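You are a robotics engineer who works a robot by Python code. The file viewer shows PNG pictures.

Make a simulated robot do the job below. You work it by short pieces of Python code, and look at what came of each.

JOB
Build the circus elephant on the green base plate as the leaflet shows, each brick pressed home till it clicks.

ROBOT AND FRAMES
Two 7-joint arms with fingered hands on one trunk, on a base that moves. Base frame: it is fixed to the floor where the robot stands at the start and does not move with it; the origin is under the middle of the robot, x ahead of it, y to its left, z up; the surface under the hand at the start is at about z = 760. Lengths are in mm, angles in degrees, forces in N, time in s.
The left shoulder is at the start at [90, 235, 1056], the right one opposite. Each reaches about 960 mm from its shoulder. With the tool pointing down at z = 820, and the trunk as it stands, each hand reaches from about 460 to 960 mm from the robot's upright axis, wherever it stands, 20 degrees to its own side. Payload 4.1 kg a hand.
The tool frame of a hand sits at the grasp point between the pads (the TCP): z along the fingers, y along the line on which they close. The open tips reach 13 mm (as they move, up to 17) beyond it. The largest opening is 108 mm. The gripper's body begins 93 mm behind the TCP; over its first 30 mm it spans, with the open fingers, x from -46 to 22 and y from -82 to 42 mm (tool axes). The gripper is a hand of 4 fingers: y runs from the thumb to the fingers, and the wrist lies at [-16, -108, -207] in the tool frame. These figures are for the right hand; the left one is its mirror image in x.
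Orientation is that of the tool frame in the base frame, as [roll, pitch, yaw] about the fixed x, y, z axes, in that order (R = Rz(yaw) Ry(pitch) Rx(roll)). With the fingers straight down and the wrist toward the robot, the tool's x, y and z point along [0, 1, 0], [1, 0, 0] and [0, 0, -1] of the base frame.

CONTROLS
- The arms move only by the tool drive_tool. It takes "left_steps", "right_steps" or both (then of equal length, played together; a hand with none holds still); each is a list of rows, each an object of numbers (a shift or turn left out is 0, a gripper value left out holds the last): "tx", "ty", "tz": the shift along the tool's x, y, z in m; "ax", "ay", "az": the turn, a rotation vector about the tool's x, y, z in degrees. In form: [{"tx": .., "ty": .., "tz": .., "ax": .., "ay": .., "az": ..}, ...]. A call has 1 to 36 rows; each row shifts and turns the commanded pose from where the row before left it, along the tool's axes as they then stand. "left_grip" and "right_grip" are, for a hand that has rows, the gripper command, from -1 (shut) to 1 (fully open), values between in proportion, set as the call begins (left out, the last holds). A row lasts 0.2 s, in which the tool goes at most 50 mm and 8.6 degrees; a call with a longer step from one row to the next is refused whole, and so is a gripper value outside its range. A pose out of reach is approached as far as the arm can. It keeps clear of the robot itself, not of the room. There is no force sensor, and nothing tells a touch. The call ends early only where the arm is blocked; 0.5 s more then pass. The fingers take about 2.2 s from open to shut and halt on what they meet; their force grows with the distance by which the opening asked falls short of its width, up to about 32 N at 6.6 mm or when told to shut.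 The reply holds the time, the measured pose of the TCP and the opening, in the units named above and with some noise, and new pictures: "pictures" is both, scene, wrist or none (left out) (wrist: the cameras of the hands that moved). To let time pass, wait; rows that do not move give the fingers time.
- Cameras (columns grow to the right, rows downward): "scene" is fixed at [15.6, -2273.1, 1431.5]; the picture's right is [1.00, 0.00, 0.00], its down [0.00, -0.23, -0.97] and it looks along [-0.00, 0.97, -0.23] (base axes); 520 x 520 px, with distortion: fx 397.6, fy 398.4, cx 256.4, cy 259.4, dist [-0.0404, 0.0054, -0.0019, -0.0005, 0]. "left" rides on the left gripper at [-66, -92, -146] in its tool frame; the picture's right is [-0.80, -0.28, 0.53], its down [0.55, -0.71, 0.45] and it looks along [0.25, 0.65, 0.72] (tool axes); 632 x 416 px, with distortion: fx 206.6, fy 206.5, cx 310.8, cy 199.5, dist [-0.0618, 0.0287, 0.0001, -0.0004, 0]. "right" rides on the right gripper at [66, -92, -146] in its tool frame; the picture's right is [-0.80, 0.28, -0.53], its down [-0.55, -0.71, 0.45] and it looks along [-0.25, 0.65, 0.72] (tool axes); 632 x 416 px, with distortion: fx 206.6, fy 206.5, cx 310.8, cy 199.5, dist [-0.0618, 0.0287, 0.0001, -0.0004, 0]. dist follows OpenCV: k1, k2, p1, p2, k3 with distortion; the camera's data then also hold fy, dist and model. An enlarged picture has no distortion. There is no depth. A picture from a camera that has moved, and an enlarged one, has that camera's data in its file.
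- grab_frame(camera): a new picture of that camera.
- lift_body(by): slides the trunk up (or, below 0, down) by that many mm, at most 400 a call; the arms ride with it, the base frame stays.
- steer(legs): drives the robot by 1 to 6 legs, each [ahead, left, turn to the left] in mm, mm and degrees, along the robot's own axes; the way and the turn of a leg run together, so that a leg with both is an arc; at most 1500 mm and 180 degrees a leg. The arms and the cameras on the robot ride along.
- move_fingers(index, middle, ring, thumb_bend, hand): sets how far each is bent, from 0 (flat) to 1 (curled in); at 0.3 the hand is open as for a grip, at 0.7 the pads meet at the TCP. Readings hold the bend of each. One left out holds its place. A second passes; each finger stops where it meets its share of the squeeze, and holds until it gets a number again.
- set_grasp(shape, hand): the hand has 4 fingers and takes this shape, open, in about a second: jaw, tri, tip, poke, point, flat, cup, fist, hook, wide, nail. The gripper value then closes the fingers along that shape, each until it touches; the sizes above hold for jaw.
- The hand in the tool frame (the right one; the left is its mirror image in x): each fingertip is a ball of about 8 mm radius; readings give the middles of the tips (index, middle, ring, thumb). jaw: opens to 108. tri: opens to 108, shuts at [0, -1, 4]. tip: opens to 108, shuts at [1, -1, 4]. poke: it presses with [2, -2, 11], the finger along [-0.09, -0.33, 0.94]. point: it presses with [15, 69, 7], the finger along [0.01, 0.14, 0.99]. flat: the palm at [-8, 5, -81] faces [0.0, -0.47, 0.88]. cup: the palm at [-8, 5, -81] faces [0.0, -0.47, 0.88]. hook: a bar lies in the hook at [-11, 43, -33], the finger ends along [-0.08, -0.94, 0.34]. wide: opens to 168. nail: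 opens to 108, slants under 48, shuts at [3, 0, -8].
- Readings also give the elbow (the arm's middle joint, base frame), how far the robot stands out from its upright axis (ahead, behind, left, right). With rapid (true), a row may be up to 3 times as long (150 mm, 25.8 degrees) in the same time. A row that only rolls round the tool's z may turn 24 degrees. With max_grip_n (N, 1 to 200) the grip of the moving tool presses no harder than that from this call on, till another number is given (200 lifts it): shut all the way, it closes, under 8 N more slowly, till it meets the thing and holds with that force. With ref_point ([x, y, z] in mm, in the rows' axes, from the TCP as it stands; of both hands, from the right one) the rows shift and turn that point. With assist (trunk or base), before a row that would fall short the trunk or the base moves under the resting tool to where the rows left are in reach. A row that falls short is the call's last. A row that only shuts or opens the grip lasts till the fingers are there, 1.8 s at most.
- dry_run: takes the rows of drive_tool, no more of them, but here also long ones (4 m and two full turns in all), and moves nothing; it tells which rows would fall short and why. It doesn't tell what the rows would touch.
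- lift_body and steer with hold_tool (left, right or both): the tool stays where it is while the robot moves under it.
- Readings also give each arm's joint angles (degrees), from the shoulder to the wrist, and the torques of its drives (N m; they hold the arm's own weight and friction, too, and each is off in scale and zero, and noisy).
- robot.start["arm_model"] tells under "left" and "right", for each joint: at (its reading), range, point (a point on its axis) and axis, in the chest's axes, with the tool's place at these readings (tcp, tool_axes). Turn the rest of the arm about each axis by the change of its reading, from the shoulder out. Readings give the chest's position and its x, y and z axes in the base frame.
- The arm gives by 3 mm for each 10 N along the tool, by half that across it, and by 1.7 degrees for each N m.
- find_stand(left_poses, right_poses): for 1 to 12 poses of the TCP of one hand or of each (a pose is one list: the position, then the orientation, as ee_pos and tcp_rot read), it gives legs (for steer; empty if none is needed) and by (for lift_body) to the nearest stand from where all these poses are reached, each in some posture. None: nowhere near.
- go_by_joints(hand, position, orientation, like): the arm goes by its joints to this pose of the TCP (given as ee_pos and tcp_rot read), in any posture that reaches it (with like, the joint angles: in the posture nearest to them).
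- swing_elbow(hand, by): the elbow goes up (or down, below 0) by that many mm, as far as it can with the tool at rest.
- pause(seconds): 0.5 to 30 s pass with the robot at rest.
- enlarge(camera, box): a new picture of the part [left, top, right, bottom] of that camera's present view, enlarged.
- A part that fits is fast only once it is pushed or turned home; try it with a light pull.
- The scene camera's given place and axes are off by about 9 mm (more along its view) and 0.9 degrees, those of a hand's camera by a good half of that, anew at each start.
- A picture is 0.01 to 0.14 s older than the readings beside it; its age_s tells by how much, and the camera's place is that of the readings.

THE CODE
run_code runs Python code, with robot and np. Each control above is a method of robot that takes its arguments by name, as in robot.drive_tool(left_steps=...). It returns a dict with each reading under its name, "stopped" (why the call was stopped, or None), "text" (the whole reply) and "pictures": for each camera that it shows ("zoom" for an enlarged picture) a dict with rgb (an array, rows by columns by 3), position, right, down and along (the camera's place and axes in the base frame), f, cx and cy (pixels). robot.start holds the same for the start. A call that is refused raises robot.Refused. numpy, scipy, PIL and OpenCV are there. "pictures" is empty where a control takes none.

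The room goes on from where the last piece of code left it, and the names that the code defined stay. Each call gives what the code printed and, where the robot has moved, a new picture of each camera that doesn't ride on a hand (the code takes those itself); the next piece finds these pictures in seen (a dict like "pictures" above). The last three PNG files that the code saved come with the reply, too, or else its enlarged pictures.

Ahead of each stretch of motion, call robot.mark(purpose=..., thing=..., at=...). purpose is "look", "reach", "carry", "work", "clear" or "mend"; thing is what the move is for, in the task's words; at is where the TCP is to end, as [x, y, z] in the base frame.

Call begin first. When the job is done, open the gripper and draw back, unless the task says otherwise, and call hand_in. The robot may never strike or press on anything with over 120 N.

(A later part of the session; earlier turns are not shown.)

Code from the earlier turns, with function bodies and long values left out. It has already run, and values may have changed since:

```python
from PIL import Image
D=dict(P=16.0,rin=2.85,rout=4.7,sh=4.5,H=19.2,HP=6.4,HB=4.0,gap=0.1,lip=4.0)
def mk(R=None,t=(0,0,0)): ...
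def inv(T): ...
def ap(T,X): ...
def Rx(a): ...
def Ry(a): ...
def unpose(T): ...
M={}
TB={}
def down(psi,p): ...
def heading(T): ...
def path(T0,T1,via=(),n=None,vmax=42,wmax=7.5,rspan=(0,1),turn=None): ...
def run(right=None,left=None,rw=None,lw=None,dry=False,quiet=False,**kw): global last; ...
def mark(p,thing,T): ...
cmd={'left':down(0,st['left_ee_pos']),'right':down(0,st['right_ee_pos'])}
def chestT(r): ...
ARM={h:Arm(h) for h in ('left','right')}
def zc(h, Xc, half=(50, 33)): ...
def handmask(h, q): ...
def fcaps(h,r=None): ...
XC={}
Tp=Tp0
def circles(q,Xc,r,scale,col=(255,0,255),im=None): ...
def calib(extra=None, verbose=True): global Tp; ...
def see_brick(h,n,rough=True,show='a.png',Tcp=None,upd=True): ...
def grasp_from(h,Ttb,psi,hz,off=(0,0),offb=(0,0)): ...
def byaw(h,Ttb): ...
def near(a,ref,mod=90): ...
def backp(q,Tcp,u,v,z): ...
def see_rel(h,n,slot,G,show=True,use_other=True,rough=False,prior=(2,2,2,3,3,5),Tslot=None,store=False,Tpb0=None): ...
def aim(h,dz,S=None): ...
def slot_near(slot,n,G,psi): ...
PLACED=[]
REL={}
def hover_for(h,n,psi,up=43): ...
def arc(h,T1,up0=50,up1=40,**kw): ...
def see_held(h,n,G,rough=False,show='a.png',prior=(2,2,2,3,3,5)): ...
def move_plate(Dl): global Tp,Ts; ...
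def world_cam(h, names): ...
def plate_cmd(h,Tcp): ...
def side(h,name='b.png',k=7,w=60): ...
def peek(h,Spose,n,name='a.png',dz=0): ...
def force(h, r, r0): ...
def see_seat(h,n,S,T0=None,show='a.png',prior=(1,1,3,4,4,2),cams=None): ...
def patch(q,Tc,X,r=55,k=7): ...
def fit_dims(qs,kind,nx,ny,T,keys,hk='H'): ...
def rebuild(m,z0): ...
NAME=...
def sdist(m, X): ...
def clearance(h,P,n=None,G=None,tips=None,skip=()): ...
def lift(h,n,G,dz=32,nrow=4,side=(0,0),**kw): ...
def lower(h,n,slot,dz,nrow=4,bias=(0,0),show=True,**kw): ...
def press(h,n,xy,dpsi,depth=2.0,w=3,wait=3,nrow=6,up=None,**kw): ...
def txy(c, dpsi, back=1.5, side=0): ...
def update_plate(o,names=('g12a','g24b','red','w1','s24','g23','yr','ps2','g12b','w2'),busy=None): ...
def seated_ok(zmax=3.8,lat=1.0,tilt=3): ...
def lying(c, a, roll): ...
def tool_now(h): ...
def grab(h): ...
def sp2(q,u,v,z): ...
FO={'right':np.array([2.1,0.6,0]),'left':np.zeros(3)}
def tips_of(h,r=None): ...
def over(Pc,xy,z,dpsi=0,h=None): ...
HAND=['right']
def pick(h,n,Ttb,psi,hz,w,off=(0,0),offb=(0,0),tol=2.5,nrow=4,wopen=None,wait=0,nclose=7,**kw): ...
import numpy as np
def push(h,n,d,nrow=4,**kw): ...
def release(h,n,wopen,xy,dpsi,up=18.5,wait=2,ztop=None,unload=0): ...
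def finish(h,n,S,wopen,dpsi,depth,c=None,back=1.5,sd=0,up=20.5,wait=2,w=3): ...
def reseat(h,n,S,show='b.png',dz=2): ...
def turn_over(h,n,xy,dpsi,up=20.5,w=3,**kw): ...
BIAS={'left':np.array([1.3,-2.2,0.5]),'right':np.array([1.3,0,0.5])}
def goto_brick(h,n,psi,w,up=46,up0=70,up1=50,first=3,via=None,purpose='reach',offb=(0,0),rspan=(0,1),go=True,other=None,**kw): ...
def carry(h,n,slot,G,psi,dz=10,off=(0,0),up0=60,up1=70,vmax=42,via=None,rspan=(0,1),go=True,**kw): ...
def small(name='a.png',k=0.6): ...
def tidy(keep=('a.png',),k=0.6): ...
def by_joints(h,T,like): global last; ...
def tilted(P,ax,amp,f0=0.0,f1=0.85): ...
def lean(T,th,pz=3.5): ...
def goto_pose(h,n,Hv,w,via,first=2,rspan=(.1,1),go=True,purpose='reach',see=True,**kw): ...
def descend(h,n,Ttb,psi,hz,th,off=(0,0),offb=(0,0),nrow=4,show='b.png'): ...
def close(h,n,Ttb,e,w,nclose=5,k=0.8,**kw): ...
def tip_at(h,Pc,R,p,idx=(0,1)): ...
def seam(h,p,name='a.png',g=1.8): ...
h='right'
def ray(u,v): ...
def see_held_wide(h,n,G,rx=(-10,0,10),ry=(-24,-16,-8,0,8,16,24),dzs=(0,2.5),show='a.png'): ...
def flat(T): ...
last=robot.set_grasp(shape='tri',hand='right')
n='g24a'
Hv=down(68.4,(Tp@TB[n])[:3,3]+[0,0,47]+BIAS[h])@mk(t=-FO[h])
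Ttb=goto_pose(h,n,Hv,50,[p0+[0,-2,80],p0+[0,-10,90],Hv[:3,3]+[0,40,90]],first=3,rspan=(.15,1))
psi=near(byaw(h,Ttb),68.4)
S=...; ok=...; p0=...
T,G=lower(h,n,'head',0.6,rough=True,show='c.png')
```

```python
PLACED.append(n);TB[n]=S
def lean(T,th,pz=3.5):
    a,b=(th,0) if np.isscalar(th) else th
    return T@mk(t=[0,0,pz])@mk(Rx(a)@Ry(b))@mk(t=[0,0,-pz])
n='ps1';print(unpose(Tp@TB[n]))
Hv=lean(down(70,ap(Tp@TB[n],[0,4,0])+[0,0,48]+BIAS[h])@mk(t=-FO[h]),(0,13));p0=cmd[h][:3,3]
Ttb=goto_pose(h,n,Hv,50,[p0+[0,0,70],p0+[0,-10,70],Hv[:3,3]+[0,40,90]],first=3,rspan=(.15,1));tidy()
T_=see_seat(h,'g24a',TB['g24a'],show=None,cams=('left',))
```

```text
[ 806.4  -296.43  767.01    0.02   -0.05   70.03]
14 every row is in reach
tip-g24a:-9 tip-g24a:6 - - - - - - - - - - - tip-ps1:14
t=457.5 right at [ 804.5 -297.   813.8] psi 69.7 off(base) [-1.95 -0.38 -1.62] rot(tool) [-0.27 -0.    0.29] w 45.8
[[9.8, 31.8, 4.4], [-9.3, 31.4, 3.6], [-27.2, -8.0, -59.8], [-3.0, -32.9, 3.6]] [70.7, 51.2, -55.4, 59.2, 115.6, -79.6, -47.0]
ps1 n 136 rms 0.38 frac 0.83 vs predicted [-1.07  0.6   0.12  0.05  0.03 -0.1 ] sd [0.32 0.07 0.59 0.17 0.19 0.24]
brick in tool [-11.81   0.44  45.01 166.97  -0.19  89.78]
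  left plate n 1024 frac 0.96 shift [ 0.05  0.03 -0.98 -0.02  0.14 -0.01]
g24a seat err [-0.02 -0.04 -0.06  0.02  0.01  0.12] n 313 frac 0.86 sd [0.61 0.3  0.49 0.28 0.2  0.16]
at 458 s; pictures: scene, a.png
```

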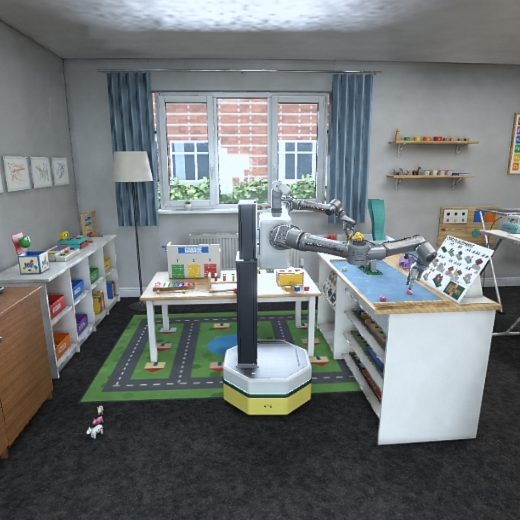

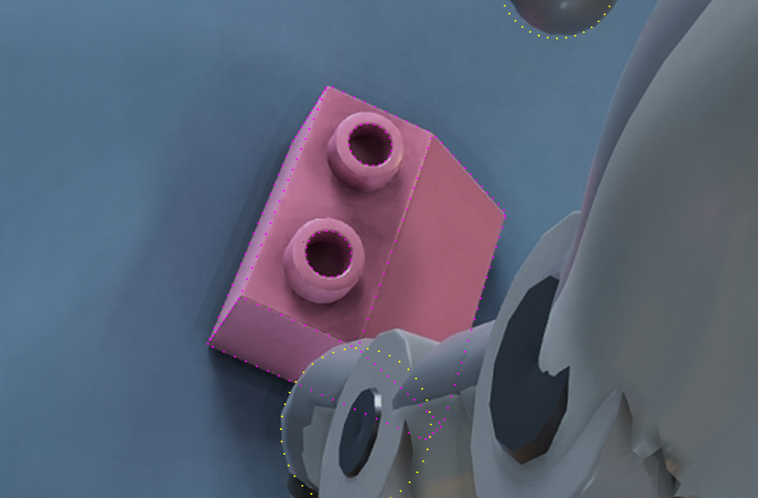

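```python
psi=byaw(h,Ttb);print(psi)
Ttb,e=descend(h,n,Ttb,psi,18.8,(0,13),offb=(0,4.9),nrow=4)
if np.abs(e).max()<2.5:
    G,ok=close(h,n,Ttb,e,23,nclose=5,max_grip_n=11);print(ok)
    if ok: G,ok=lift(h,n,G,30,nrow=4,side=(0,5));print(ok,'tips in brick',ap(inv(G),tips_of(h))[[0,1,3]].round(1).tolist())
tidy()
S=slot_near('earA',n,G,96);p0=cmd[h][:3,3];p1=(Tp@mk(t=[3,3.5,12])@S@inv(G))[:3,3];via=[p0+[0,60,90],p1+[25,-70,70],p1+[10,-3,55]]
S,_=carry(h,n,'earA',G,96,dz=12,off=(3,3.5),via=via,rspan=(0,.8),go=False)
```

```text
70.26099701650959
t=458.9 right at [ 804.1 -296.6  786.5] psi 70.1 off(base) [-1.69 -0.04 -1.11] rot(tool) [-0.31 -0.    0.06] w 45.8
ps1 n 131 rms 0.44 frac 0.78 vs predicted [ 0.47 -0.5   0.05  0.01  0.01 -0.01] sd [0.29 0.07 0.48 0.17 0.18 0.21]
off [-0.31  0.01  0.25] tips in brick [[31.6, 15.0, 17.6], [31.4, -3.8, 14.0], [-33.0, 2.0, 15.2]]
t=461.2 right at [ 803.8 -296.7  786.2] psi 70.1 off(base) [-1.99 -0.14 -1.41] rot(tool) [-0.31 -0.    0.06] w 28.0
ps1 in tool [ -6.4    0.6   17.79 166.64   0.27  92.97] n 53 frac 0.50 slip [-0.02  0.03  0.25 -0.28  0.19 -2.68]
tips in brick [[19.8, 15.2, 18.0], [20.6, -3.4, 13.5], [-21.9, 2.7, 15.9]]
False
15 psi 99.4 right hand would fall short: row 12, 13 (row 12: the arm is stretched; short by 9.0 mm and 0.0 degrees; no clear posture reaches the last pose from here; it does with the base 100.0 mm ahead and 0.0 to the left; it does with the tool turned by [24.0, -18.0, -5.0] degrees about the base axes; with assist the robot looks for a place from which the rows are in reach)
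clearance on the way - - - - - - - - - - - - - g24a:10 g24a:4
at 461 s; pictures: scene, a.png
```

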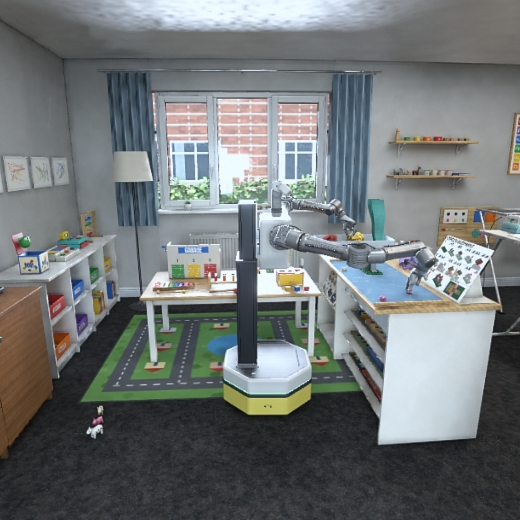

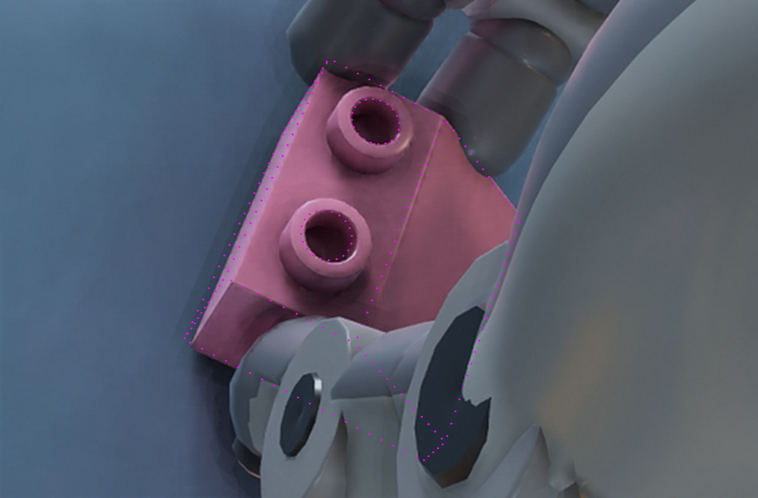

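```python
G,inf=see_held_wide(h,n,Ttb,rx=(0,),ry=(0,),dzs=(0,),show=None)
G,ok=lift(h,n,G,30,nrow=4,side=(-2,5));print(ok,'tips in brick',ap(inv(G),tips_of(h))[[0,1,3]].round(1).tolist());tidy()
S=slot_near('earA',n,G,96);Hv=mk(t=BIAS[h])@Tp@mk(t=[3,3.5,12])@S@inv(G);Hb=mk(t=[-50,0,32])@Hv;p0=cmd[h][:3,3];p1=Hb[:3,3]
P=path(cmd[h],Hb,[p0+[0,40,80],p1+[10,-150,15]],rspan=(0,.9));print(len(P),heading(Hb),run(right=P,dry=True).split('\n')[0],clearance(h,P,n,G))
print(run(right=P+path(Hb,mk(t=[-50,0,-14])@Hv,n=3),dry=True).split('\n')[0])
C=chestT(last);q=np.array(last['right_joint angles'])
for T_ in P+[mk(t=[-50,0,-10])@Hv]: q,e_,mg,PP=ARM[h].ik(T_,C,q,it=30)
print(np.round(q),e_,mg)
```

```text
ps1 in tool [ -6.85   0.56  17.76 166.59  -1.21  91.42] n 88 frac 0.83 sd [0.7  0.15 1.12 0.39 1.24 0.32]
t=462.5 right at [ 802.1 -291.7  816.4] psi 70.1 off(base) [-1.69 -0.14 -1.21] rot(tool) [-0.31 -0.    0.06] w 27.8
[[9.4, 20.7, 3.7], [-9.8, 20.5, 3.8], [-26.8, -5.4, -70.9], [-1.1, -21.6, 3.0]]
ps1 in tool [ -6.98   0.93  18.12 166.53  -0.78  91.24] n 89 frac 0.86 slip [ 0.38 -0.03 -0.38 -0.07 -0.46  0.07]
True tips in brick [[19.8, 15.0, 18.7], [20.0, -3.7, 14.1], [-22.3, 3.8, 16.2]]
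14 97.43672773160135 every row is in reach - - - - - - - - - - - - g24a:23 g24a:22
every row is in reach
[ 86.  12. -60.  56. 112. -76. -36.] 0.01805583367997757 35.19606434638055
at 462 s; pictures: scene, a.png
```

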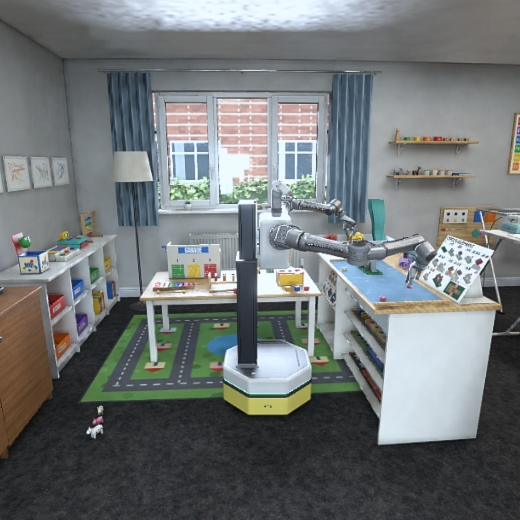

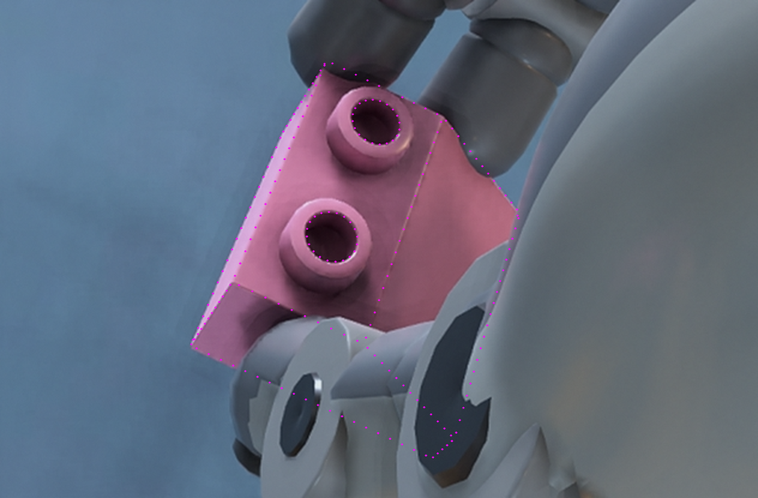

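```python
import inspect
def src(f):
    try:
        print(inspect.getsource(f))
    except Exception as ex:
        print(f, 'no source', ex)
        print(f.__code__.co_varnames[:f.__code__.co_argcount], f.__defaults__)
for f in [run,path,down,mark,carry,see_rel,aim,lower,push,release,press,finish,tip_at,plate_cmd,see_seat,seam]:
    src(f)
print(n,h,np.round(G,2),np.round(S,2),np.round(Hv,2),np.round(Hb,2),len(P))
print(last['text'])
```

```text
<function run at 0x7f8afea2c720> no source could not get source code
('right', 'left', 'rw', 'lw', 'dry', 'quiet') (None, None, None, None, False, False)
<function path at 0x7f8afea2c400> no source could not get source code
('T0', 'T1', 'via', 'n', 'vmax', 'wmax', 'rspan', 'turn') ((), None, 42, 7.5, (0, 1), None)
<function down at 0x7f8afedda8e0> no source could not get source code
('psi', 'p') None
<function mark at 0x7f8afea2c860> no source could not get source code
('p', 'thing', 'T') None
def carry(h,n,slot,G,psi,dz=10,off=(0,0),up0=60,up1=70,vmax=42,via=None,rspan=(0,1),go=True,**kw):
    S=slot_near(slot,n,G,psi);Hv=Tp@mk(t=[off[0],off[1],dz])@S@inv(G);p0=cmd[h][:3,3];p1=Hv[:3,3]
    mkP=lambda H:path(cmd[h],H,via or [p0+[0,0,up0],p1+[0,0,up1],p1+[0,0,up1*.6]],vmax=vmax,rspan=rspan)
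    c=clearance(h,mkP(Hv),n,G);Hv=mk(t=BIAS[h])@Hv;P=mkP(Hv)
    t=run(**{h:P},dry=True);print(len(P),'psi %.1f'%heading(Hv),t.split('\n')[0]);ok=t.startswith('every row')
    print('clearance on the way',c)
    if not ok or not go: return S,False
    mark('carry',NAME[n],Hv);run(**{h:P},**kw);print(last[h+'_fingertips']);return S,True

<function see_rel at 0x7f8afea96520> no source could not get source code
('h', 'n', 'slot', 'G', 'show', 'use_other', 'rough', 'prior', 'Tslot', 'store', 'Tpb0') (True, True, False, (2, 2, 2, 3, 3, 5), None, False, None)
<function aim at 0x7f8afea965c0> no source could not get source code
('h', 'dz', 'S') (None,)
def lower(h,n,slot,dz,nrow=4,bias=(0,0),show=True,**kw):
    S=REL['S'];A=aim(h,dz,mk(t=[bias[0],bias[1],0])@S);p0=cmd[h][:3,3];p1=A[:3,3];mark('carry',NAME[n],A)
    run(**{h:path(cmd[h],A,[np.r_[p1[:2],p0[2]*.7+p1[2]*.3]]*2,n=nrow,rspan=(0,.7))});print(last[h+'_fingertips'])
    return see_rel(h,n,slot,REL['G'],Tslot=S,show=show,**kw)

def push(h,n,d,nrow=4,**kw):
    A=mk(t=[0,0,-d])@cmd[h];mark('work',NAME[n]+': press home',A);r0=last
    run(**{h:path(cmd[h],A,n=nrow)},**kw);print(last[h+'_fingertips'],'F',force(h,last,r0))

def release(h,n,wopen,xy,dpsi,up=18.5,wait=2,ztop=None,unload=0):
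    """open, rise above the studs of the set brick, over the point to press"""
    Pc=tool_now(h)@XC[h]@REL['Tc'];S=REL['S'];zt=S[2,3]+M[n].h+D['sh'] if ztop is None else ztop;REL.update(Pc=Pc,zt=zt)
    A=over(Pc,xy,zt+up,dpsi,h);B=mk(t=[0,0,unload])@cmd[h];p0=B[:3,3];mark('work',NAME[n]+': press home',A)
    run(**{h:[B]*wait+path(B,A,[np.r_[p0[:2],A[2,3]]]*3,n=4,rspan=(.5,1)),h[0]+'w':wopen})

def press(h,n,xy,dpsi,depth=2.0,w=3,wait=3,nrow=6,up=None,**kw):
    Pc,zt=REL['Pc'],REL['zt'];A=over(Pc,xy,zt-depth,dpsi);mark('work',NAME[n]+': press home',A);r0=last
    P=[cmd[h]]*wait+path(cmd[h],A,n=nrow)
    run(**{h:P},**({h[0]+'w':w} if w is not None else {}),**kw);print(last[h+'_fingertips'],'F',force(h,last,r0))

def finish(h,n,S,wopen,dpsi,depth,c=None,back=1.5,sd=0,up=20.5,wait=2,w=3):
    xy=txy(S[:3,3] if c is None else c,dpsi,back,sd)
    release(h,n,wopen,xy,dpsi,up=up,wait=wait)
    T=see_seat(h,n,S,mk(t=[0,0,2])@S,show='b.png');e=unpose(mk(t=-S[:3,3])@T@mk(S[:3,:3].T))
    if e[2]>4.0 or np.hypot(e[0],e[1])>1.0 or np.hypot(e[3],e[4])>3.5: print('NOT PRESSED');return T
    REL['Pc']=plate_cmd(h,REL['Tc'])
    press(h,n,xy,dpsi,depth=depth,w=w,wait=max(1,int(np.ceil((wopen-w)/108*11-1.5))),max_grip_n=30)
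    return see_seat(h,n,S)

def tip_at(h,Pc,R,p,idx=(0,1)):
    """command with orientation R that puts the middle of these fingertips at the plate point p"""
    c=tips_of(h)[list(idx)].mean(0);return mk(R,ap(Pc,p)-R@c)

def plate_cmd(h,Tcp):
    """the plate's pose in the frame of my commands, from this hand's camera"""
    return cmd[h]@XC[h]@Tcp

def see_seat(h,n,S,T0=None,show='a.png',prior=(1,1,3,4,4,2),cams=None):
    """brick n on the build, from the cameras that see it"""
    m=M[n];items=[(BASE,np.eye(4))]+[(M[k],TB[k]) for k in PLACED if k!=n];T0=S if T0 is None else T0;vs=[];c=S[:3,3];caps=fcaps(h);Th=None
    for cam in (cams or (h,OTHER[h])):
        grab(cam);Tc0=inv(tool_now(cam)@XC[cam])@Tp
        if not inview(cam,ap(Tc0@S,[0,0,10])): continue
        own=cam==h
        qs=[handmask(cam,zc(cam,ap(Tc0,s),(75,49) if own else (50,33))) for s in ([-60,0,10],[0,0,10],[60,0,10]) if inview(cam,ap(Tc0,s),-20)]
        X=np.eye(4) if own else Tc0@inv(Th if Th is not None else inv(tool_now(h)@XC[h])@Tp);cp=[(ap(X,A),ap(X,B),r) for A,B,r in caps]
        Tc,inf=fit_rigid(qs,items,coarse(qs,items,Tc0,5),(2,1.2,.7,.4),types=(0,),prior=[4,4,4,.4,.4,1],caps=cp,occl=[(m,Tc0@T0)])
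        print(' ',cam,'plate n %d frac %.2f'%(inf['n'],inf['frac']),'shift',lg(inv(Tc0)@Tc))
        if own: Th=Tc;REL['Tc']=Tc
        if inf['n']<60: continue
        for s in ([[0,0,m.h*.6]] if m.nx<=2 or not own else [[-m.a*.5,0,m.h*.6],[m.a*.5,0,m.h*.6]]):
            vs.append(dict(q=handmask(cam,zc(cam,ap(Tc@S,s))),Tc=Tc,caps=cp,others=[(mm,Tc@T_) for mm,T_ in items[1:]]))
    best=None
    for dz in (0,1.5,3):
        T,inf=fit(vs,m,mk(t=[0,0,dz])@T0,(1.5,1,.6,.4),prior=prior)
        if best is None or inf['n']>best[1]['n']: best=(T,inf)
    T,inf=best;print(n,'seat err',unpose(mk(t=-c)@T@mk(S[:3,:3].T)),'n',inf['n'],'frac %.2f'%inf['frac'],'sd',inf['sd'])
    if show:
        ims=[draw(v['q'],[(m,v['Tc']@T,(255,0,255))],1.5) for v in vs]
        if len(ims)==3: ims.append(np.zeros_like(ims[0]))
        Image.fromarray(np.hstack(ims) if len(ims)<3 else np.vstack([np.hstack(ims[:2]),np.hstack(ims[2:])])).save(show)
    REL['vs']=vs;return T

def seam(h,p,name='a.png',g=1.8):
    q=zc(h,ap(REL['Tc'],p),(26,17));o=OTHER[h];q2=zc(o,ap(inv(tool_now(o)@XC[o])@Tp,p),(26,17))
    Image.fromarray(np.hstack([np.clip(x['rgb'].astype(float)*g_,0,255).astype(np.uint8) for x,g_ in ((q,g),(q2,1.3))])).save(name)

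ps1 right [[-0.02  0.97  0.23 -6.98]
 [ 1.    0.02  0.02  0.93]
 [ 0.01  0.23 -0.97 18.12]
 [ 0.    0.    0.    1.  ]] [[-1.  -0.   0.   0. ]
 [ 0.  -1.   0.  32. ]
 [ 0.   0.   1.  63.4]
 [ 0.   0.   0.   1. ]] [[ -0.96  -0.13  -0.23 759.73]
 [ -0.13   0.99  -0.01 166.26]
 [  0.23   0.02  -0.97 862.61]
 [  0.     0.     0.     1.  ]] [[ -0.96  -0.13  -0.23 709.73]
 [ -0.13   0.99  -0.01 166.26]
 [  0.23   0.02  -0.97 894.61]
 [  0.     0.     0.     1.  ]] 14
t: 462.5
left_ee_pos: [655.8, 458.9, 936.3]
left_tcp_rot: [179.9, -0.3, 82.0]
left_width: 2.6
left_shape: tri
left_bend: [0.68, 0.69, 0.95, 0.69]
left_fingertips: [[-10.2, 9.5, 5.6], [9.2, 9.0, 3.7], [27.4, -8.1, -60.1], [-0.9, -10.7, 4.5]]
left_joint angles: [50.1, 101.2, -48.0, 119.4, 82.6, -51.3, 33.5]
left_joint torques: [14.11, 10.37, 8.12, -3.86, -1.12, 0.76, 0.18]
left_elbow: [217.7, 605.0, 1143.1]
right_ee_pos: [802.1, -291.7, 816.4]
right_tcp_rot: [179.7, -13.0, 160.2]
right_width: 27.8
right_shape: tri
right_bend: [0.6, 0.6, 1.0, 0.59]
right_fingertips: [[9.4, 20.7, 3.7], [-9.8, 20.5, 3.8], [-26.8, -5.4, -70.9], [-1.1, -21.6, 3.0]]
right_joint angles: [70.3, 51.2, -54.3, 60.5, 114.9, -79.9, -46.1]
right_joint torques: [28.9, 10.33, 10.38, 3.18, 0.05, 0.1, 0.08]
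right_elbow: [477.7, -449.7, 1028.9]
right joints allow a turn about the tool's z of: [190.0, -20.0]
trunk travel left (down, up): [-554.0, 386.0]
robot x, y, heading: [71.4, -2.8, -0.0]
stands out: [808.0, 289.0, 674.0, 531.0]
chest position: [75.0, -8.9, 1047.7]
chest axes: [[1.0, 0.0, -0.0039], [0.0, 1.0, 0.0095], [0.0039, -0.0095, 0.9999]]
at 462 s; pictures: none, as the robot has not moved
```

```python
HAND[0]='right'
print(run(right=P,dry=True).split('\n')[0], clearance(h,P,n,G))
mark('carry',NAME[n],Hv)
run(right=P)
b0=np.array(last['robot x, y, heading']);pr0=np.array(last['right_ee_pos']);pl0=np.array(last['left_ee_pos'])
print(last['right_fingertips'],last['right_width'])
last=robot.steer(legs=[[50,0,0]])
b1=np.array(last['robot x, y, heading']);print(b0,b1,last['stopped']);print(np.array(last['right_ee_pos'])-pr0,np.array(last['left_ee_pos'])-pl0)
print(last['text'])
```

```text
every row is in reach - - - - - - - - - - - - g24a:23 g24a:22
t=465.8 right at [708.7 165.6 893.7] psi 97.2 off(base) [-1.03 -0.66 -0.91] rot(tool) [ 0.07 -0.06  0.29] w 27.3
[[9.4, 20.7, 3.7], [-8.9, 21.2, 4.2], [-26.8, -5.4, -70.9], [-1.1, -21.6, 3.0]] 27.3
[71.4 -2.8 -0. ] [121.2   0.4  -0.1] None
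[49.6  1.   1.3] [49.2 -0.4  0.9]
t: 467.4
left_ee_pos: [705.0, 458.3, 937.2]
left_tcp_rot: [179.9, -0.3, 82.0]
left_width: 2.6
left_shape: tri
left_bend: [0.68, 0.69, 0.95, 0.69]
left_fingertips: [[-10.2, 9.5, 5.6], [9.2, 9.0, 3.7], [27.4, -8.1, -60.1], [-0.9, -10.7, 4.5]]
left_joint angles: [49.0, 100.9, -46.9, 119.6, 82.1, -51.5, 33.8]
left_joint torques: [13.69, 10.14, 7.65, -3.97, -1.16, 0.7, 0.2]
left_elbow: [266.0, 608.6, 1143.0]
right_ee_pos: [758.3, 166.6, 895.0]
right_tcp_rot: [178.8, -13.4, -172.6]
right_width: 26.9
right_shape: tri
right_bend: [0.6, 0.6, 1.0, 0.59]
right_fingertips: [[9.4, 20.7, 3.7], [-8.9, 21.2, 4.2], [-26.8, -5.4, -70.9], [-1.1, -21.6, 3.0]]
right_joint angles: [89.7, 12.4, -58.5, 56.7, 112.3, -77.2, -33.2]
right_joint torques: [30.09, 7.28, 10.43, 3.07, -0.31, 0.23, 0.06]
right_elbow: [592.5, -172.7, 1066.1]
trunk travel left (down, up): [-556.0, 384.0]
robot x, y, heading: [121.2, 0.4, -0.1]
stands out: [773.0, 289.0, 676.0, 318.0]
chest position: [122.3, -8.8, 1050.3]
chest axes: [[1.0, 0.0002, -0.0034], [-0.0002, 1.0, 0.0079], [0.0034, -0.0079, 1.0]]
at 467 s; pictures: scene
```

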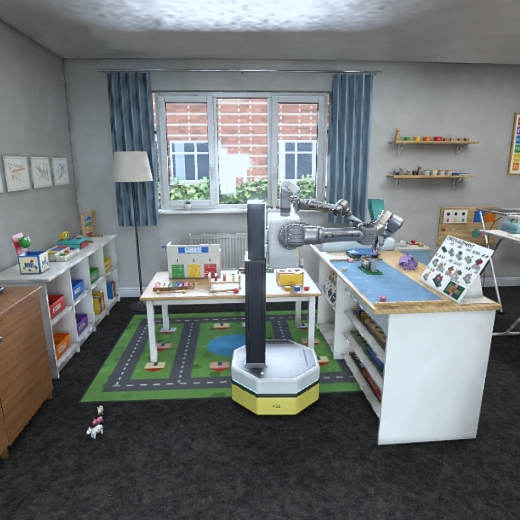

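```python
for k in ('right','left'): cmd[k]=mk(t=[49.5,0.3,0])@cmd[k]
print(np.round(unpose(cmd['right']),2),np.round(unpose(tool_now('right')),2))
r=see_rel(h,n,'earA',G,rough=True,Tslot=S)
print(REL.keys())
```

```text
[ 759.23  166.56  894.61  178.86  -13.45 -172.3 ] [ 758.16  166.17  894.42  178.87  -13.42 -172.61]
plate n 2617 frac 0.96 shift [ 0.67  0.11  0.07  0.06 -0.09 -0.04]  | other: plate n 552 frac 0.93
 own view: err [ 3.35  3.87 44.96 -0.83 -0.06  0.23] n 91 frac 0.83 sd [0.63 0.09 0.99 0.32 0.83 0.3 ]
 both    : err [ 3.42  3.85 45.09 -0.82 -0.04  0.21] n 126 frac 0.79 sd [0.09 0.06 0.14 0.27 0.61 0.26]
 slip in hand [-0.9   0.4   0.89  0.78  0.12  0.48]
dict_keys(['T', 'G', 'Tc', 'vs', 'v2', 'Ta', 'e', 'S', 'Pc', 'zt'])
at 467 s; pictures: a.png
```

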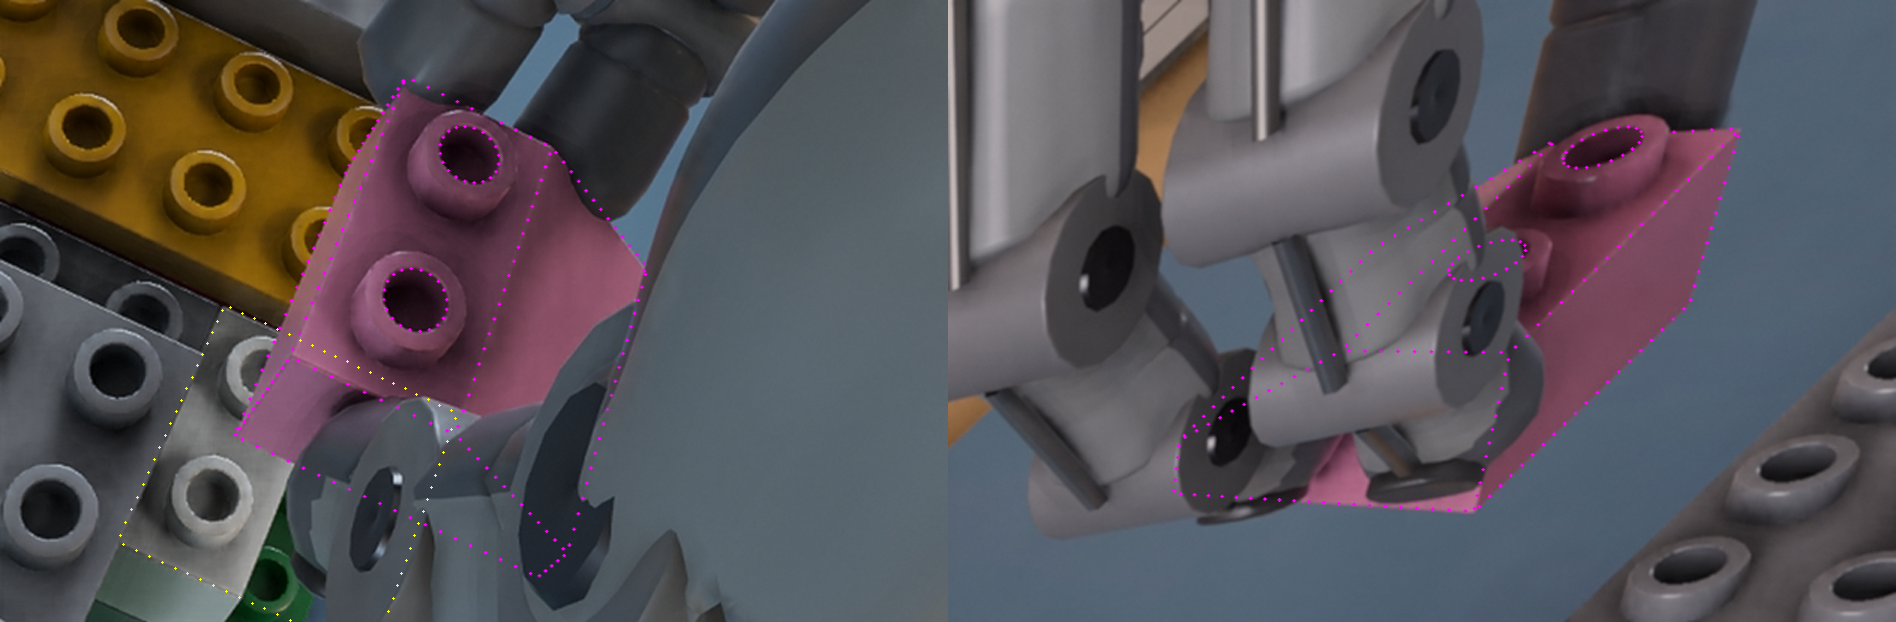

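```python
A=aim(h,10.5,mk(t=[0.5,2.8,0])@S)
P=path(cmd[h],A,n=5)
print(run(right=P,dry=True).split('\n')[0], clearance(h,P,n,REL['G']))
print(np.round(unpose(A),2))
mark('carry',NAME[n],A)
run(right=P);print(last['right_fingertips'])
r=see_rel(h,n,'earA',REL['G'],rough=True,Tslot=S)
```

```text
every row is in reach g24a:20 g24a:13 g24a:6 g24a:4 g24a:3
[ 757.61  169.3   859.99  178.84  -12.63 -172.51]
t=469.6 right at [757.2 169.6 858.5] psi 97.1 off(base) [-0.41  0.3  -1.49] rot(tool) [-0.06 -0.04  0.09] w 27.5
[[10.3, 19.3, 4.3], [-8.9, 20.3, 3.8], [-26.8, -5.4, -70.9], [-0.6, -23.3, 2.6]]
plate n 1993 frac 0.94 shift [ 0.62 -0.01  0.57  0.07 -0.06 -0.02]  | other: plate n 524 frac 0.94
 own view: err [ 0.86  4.08  9.23 -0.34  0.34  1.03] n 88 frac 0.84 sd [0.57 0.09 0.9  0.31 0.78 0.33]
 both    : err [ 0.75  4.1   9.2  -0.29  0.52  1.16] n 135 frac 0.88 sd [0.09 0.06 0.15 0.27 0.65 0.28]
 slip in hand [-0.15  0.18  0.19  0.26 -0.55  0.98]
at 470 s; pictures: scene, a.png
```

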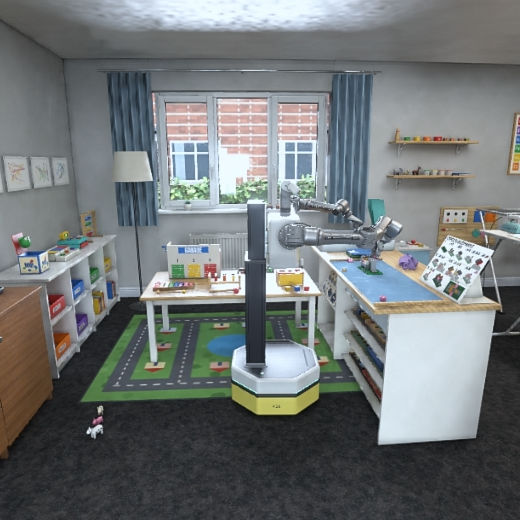

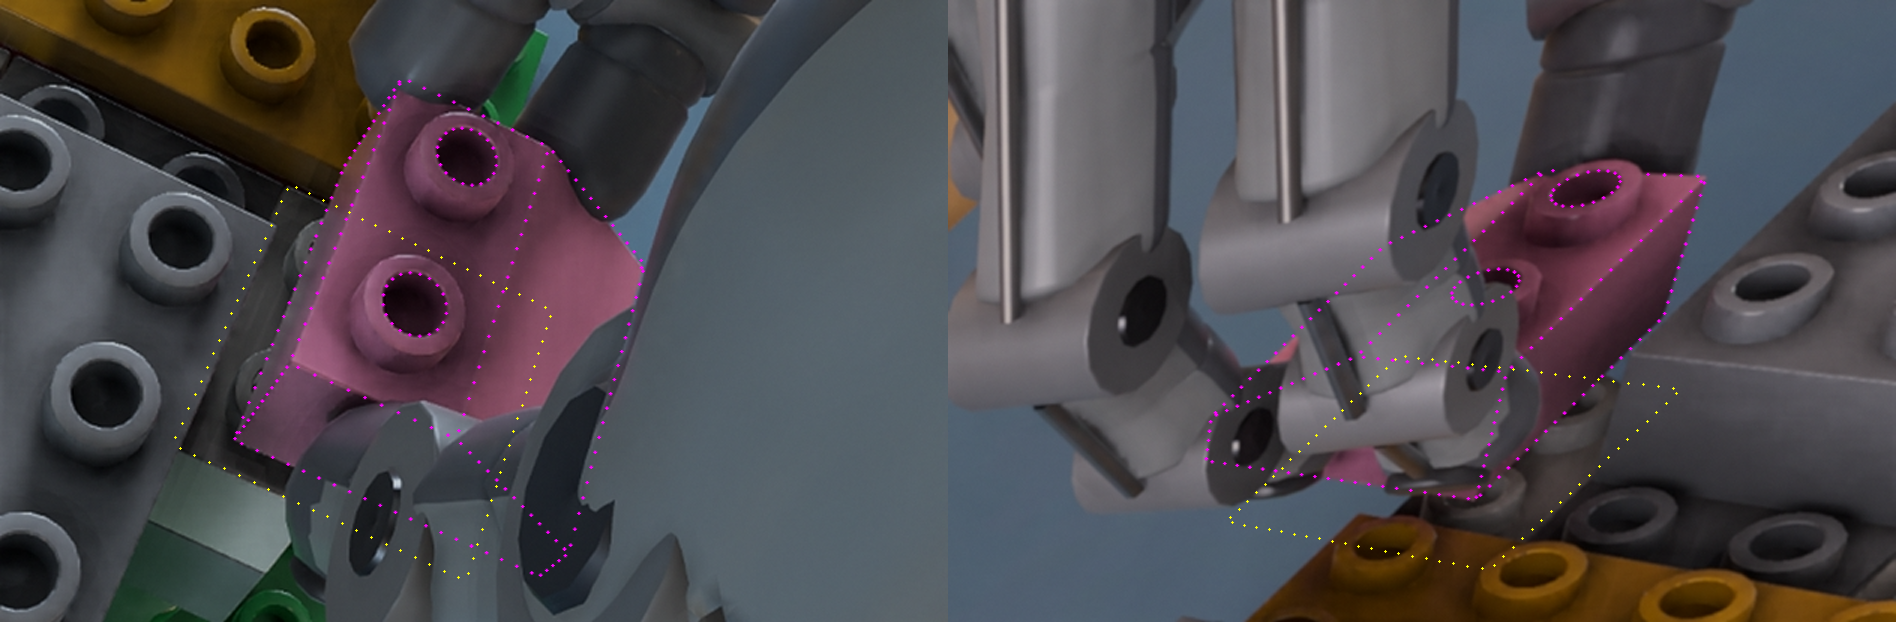

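```python
r=lower(h,n,'earA',1.0,nrow=5,bias=(0,0.1),rough=True)
```

```text
t=471.1 right at [753.6 169.2 852.9] psi 95.7 off(base) [ 0.16 -0.58  1.12] rot(tool) [-0.16 -0.04  0.41] w 26.2
[[10.3, 19.3, 4.3], [-8.9, 20.3, 3.8], [-26.8, -5.4, -70.9], [-0.6, -23.3, 2.6]]
plate n 1954 frac 0.96 shift [ 0.52  0.16  0.38  0.   -0.09 -0.08]  | other: plate n 519 frac 0.95
 own view: err [ 0.28 -0.24  2.92 -0.74  0.24 -0.39] n 66 frac 0.80 sd [0.79 0.13 1.21 0.6  1.17 0.43]
 both    : err [ 0.21 -0.22  2.92 -0.66  0.37 -0.33] n 98 frac 0.82 sd [0.11 0.06 0.18 0.59 0.8  0.41]
 slip in hand [-0.17  0.19  0.17  0.77 -0.28 -0.  ]
at 471 s; pictures: scene, a.png
```

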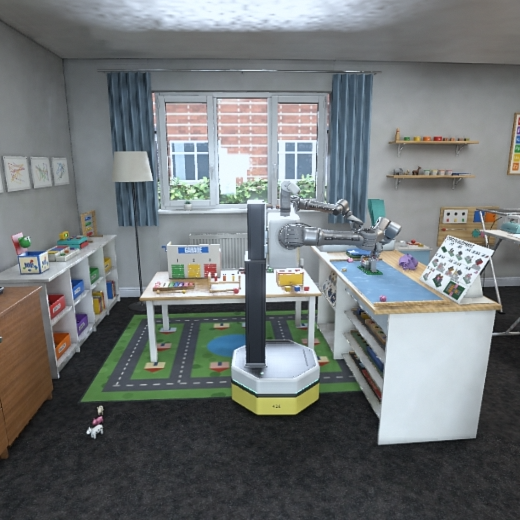

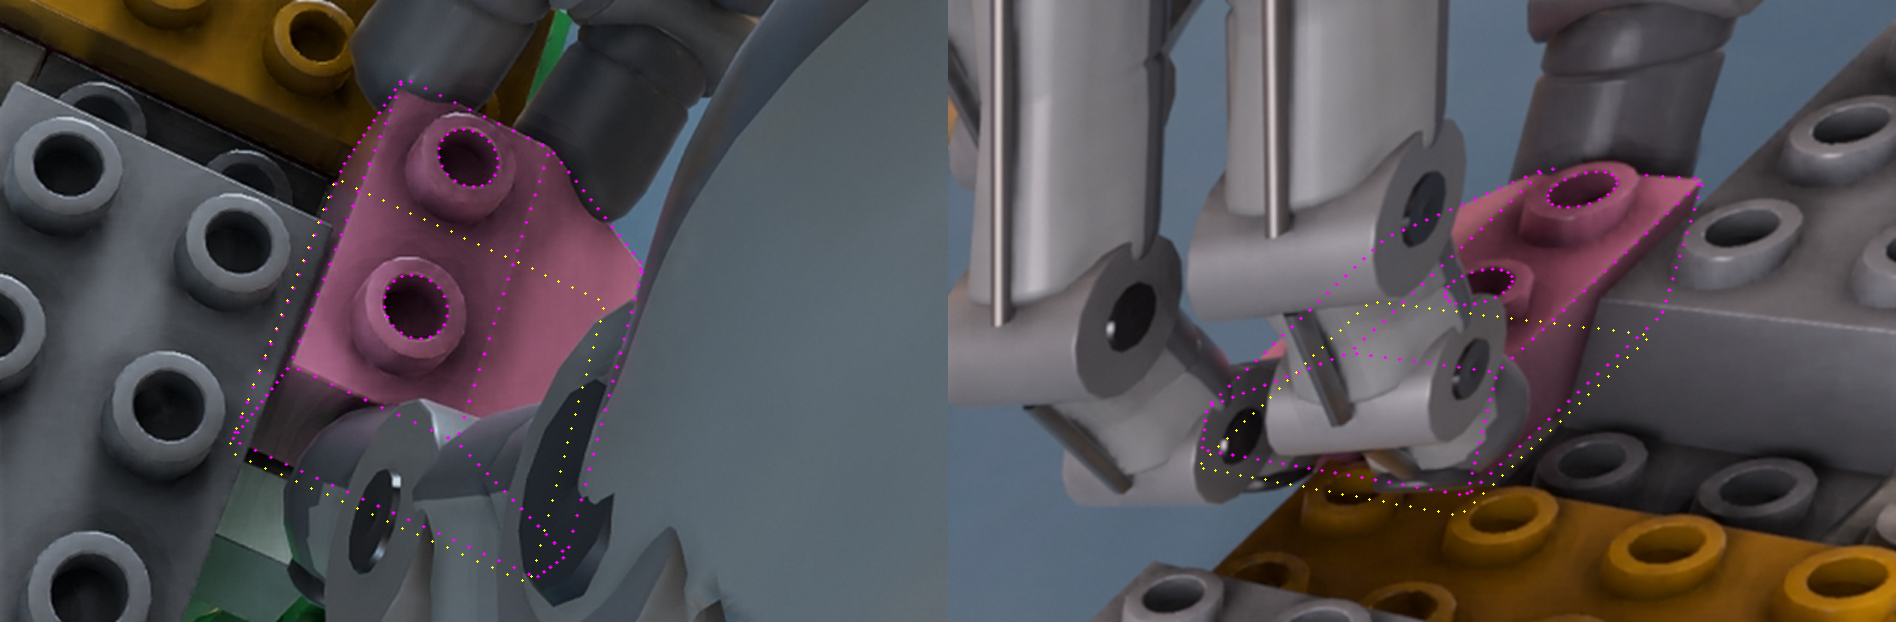

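```python
push(h,n,5.0,nrow=4)
r=see_rel(h,n,'earA',REL['G'],rough=True,Tslot=S)
```

```text
t=472.4 right at [753.1 169.5 851.2] psi 95.7 off(base) [-0.34 -0.28  4.42] rot(tool) [-0.53 -0.14  0.31] w 27.3
[[10.3, 19.3, 4.3], [-8.9, 20.3, 3.8], [-26.8, -5.4, -70.9], [-0.6, -23.3, 2.6]] F [ 0.26 -0.12 -8.33]
plate n 1930 frac 0.96 shift [ 0.69  0.11 -0.07  0.09 -0.05 -0.04]  | other: plate n 529 frac 0.97
 own view: err [ 0.04 -0.29  2.47 -1.45  0.63 -0.3 ] n 65 frac 0.78 sd [0.8  0.14 1.22 0.57 1.14 0.43]
 both    : err [ 0.14 -0.3   2.6  -1.39  0.56 -0.27] n 97 frac 0.82 sd [0.11 0.06 0.17 0.54 0.81 0.4 ]
 slip in hand [-0.13  0.17  0.24  0.73  0.16  0.07]
at 472 s; pictures: scene, a.png
```

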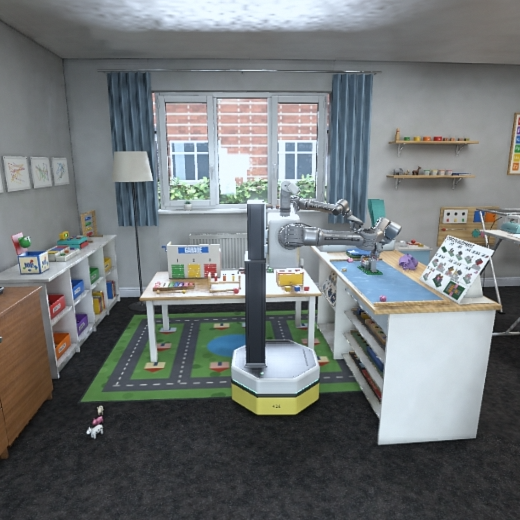

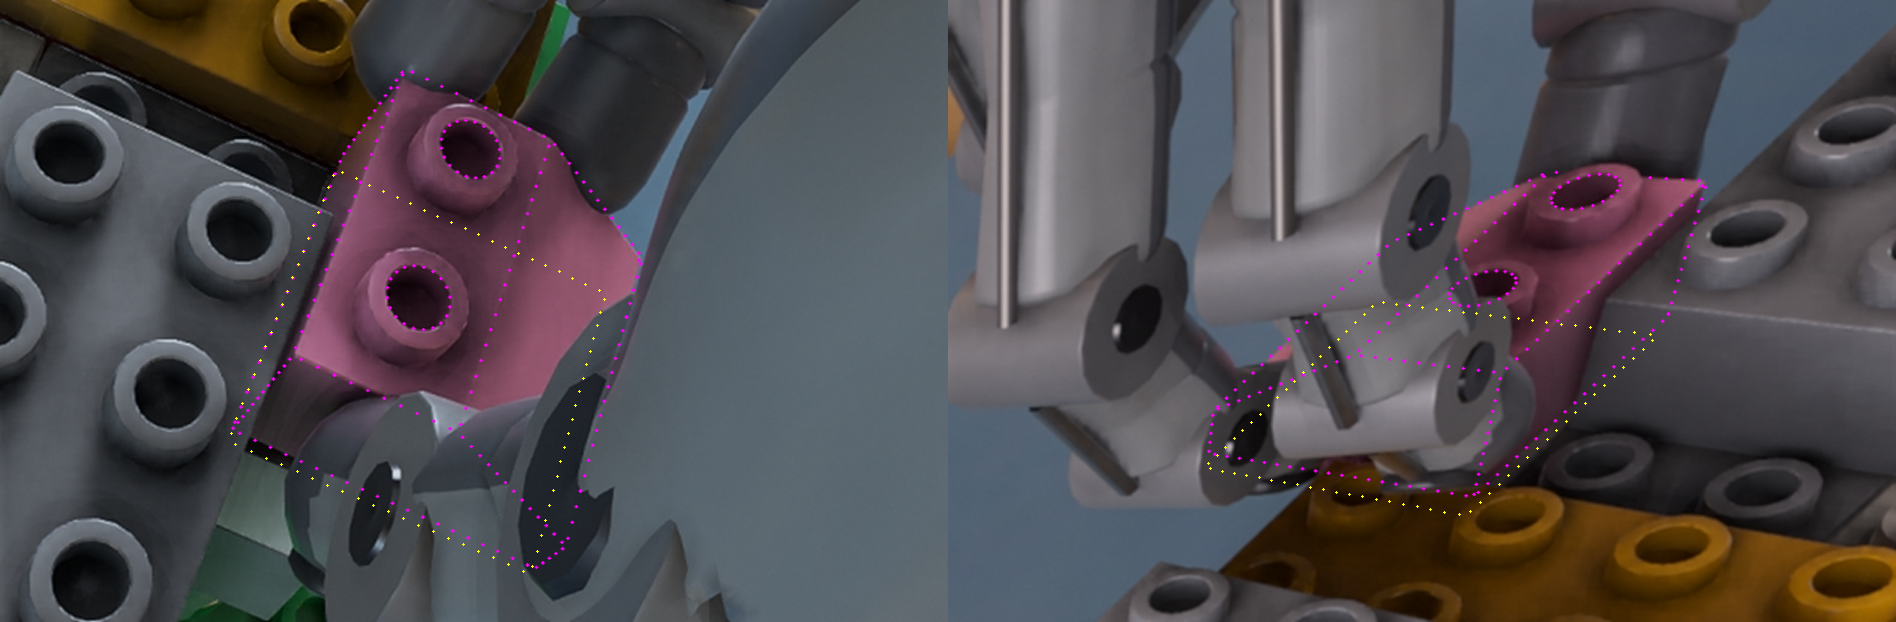

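```python
Tc=REL['Tc'];Ttool=inv(Tc)@inv(XC[h])   # tool in plate frame
tp=ap(Ttool,tips_of(h));print(np.round(tp,1)); print(np.round(unpose(Ttool),1))
for k in ['yp','g24a','s24','w1','w2']: print(k,np.round(unpose(TB[k]),1),M[k].nx,M[k].ny,M[k].h)
o='left';To=inv(tool_now(o)@XC[o])@Tp
q2=zc(o,ap(To,[-22,14,72]),(22,15));q=zc(h,ap(Tc,[-20,14,72]),(26,17))
Image.fromarray(np.hstack([np.clip(x['rgb'].astype(float)*g_,0,255).astype(np.uint8) for x,g_ in ((q,1.8),(q2,1.5))])).save('a.png')
```

```text
[[-20.1  17.   82.5]
 [-20.9  35.8  78.9]
 [  6.5  68.9 147.6]
 [ 22.7  27.4  81.1]]
[  0.   29.7  83.7 178.9 -12.3 -90.5]
yp [-32.    0.   63.4   0.    0.   90. ] 4 2 6.4
g24a [32.   0.  63.4  0.   0.   0. ] 4 2 19.2
s24 [-64.    0.   63.4   0.    0.  -90. ] 4 2 19.2
w1 [  0.   24.   44.2   0.    0.  180. ] 2 1 19.2
w2 [  0.  -24.   44.2   0.    0.  180. ] 2 1 19.2
at 472 s; pictures: a.png
```

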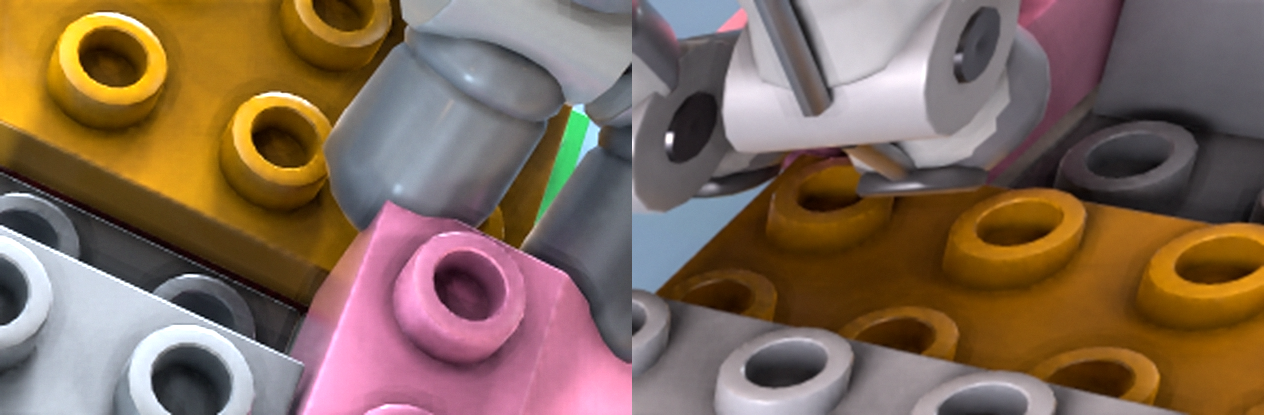

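```python
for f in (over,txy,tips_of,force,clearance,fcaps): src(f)
Pc=tool_now(h)@XC[h]@REL['Tc']
for dpsi in (90,68):
    A=over(Pc,(0,24),86.8,dpsi,h);print(dpsi,np.round(unpose(inv(Pc)@A),1), np.round(unpose(A),1))
print(np.round(unpose(Pc),2),np.round(unpose(plate_cmd(h,REL['Tc'])),2))
print(D)
```

```text
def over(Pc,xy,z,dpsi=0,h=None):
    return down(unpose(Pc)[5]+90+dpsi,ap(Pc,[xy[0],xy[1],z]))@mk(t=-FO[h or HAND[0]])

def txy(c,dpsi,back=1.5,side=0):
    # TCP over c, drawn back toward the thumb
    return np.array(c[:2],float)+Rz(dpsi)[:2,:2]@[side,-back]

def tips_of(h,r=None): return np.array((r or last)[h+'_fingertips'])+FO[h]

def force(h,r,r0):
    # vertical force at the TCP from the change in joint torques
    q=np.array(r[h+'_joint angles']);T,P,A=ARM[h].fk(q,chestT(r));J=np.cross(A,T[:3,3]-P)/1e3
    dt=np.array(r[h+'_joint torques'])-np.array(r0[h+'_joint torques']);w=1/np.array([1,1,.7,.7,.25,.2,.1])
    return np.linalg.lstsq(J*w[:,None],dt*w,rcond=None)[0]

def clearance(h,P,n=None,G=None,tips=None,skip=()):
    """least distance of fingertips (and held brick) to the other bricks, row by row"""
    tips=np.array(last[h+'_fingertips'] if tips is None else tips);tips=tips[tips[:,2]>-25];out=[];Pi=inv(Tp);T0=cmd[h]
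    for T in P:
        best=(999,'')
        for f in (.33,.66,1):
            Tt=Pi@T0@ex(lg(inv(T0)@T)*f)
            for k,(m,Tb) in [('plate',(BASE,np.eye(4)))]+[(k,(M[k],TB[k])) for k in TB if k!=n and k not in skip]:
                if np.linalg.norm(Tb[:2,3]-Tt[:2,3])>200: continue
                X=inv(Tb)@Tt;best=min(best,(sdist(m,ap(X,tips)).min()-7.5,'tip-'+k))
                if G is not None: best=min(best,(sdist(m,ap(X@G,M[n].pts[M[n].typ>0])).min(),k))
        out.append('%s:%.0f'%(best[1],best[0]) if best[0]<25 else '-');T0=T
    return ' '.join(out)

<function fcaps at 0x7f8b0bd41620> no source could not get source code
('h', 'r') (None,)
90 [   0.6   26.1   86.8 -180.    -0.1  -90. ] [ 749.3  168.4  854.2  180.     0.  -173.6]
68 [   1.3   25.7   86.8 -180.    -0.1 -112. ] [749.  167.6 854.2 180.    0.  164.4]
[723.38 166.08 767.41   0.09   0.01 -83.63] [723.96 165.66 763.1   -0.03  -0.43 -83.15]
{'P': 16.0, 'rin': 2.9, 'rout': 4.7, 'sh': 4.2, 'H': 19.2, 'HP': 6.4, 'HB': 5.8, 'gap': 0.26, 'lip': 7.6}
at 472 s; pictures: none, as the robot has not moved
```

```python
B=mk(t=[0,0,4.6])@cmd[h]
A=mk(t=[0,0,25])@B
P=[B]+path(B,A,n=4)
print(run(right=P,dry=True).split('\n')[0])
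mark('work',NAME[n]+': press home',A)
run(right=P,rw=38);print(last['right_fingertips'])
T=see_seat(h,n,S,mk(t=[0,0,2.5])@S,prior=(1,1,3,8,4,2))
```

```text
every row is in reach
t=473.9 right at [752.8 168.3 876.2] psi 95.8 off(base) [-0.64 -1.48 -0.18] rot(tool) [-0.13 -0.14  0.31] w 37.1
[[10.1, 26.1, 4.8], [-9.2, 26.2, 3.8], [-27.0, -8.5, -61.6], [-2.2, -28.0, 1.9]]
  right plate n 1466 frac 0.99 shift [ 0.9  -1.81 -0.12  0.03 -0.06  0.01]
  left plate n 869 frac 0.97 shift [ 0.46  0.08 -0.61  0.04  0.09 -0.03]
ps1 seat err [ 0.09 -0.28  2.54 -1.9   1.34 -0.02] n 176 frac 0.94 sd [0.09 0.05 0.11 0.36 0.5  0.28]
at 474 s; pictures: scene, a.png
```

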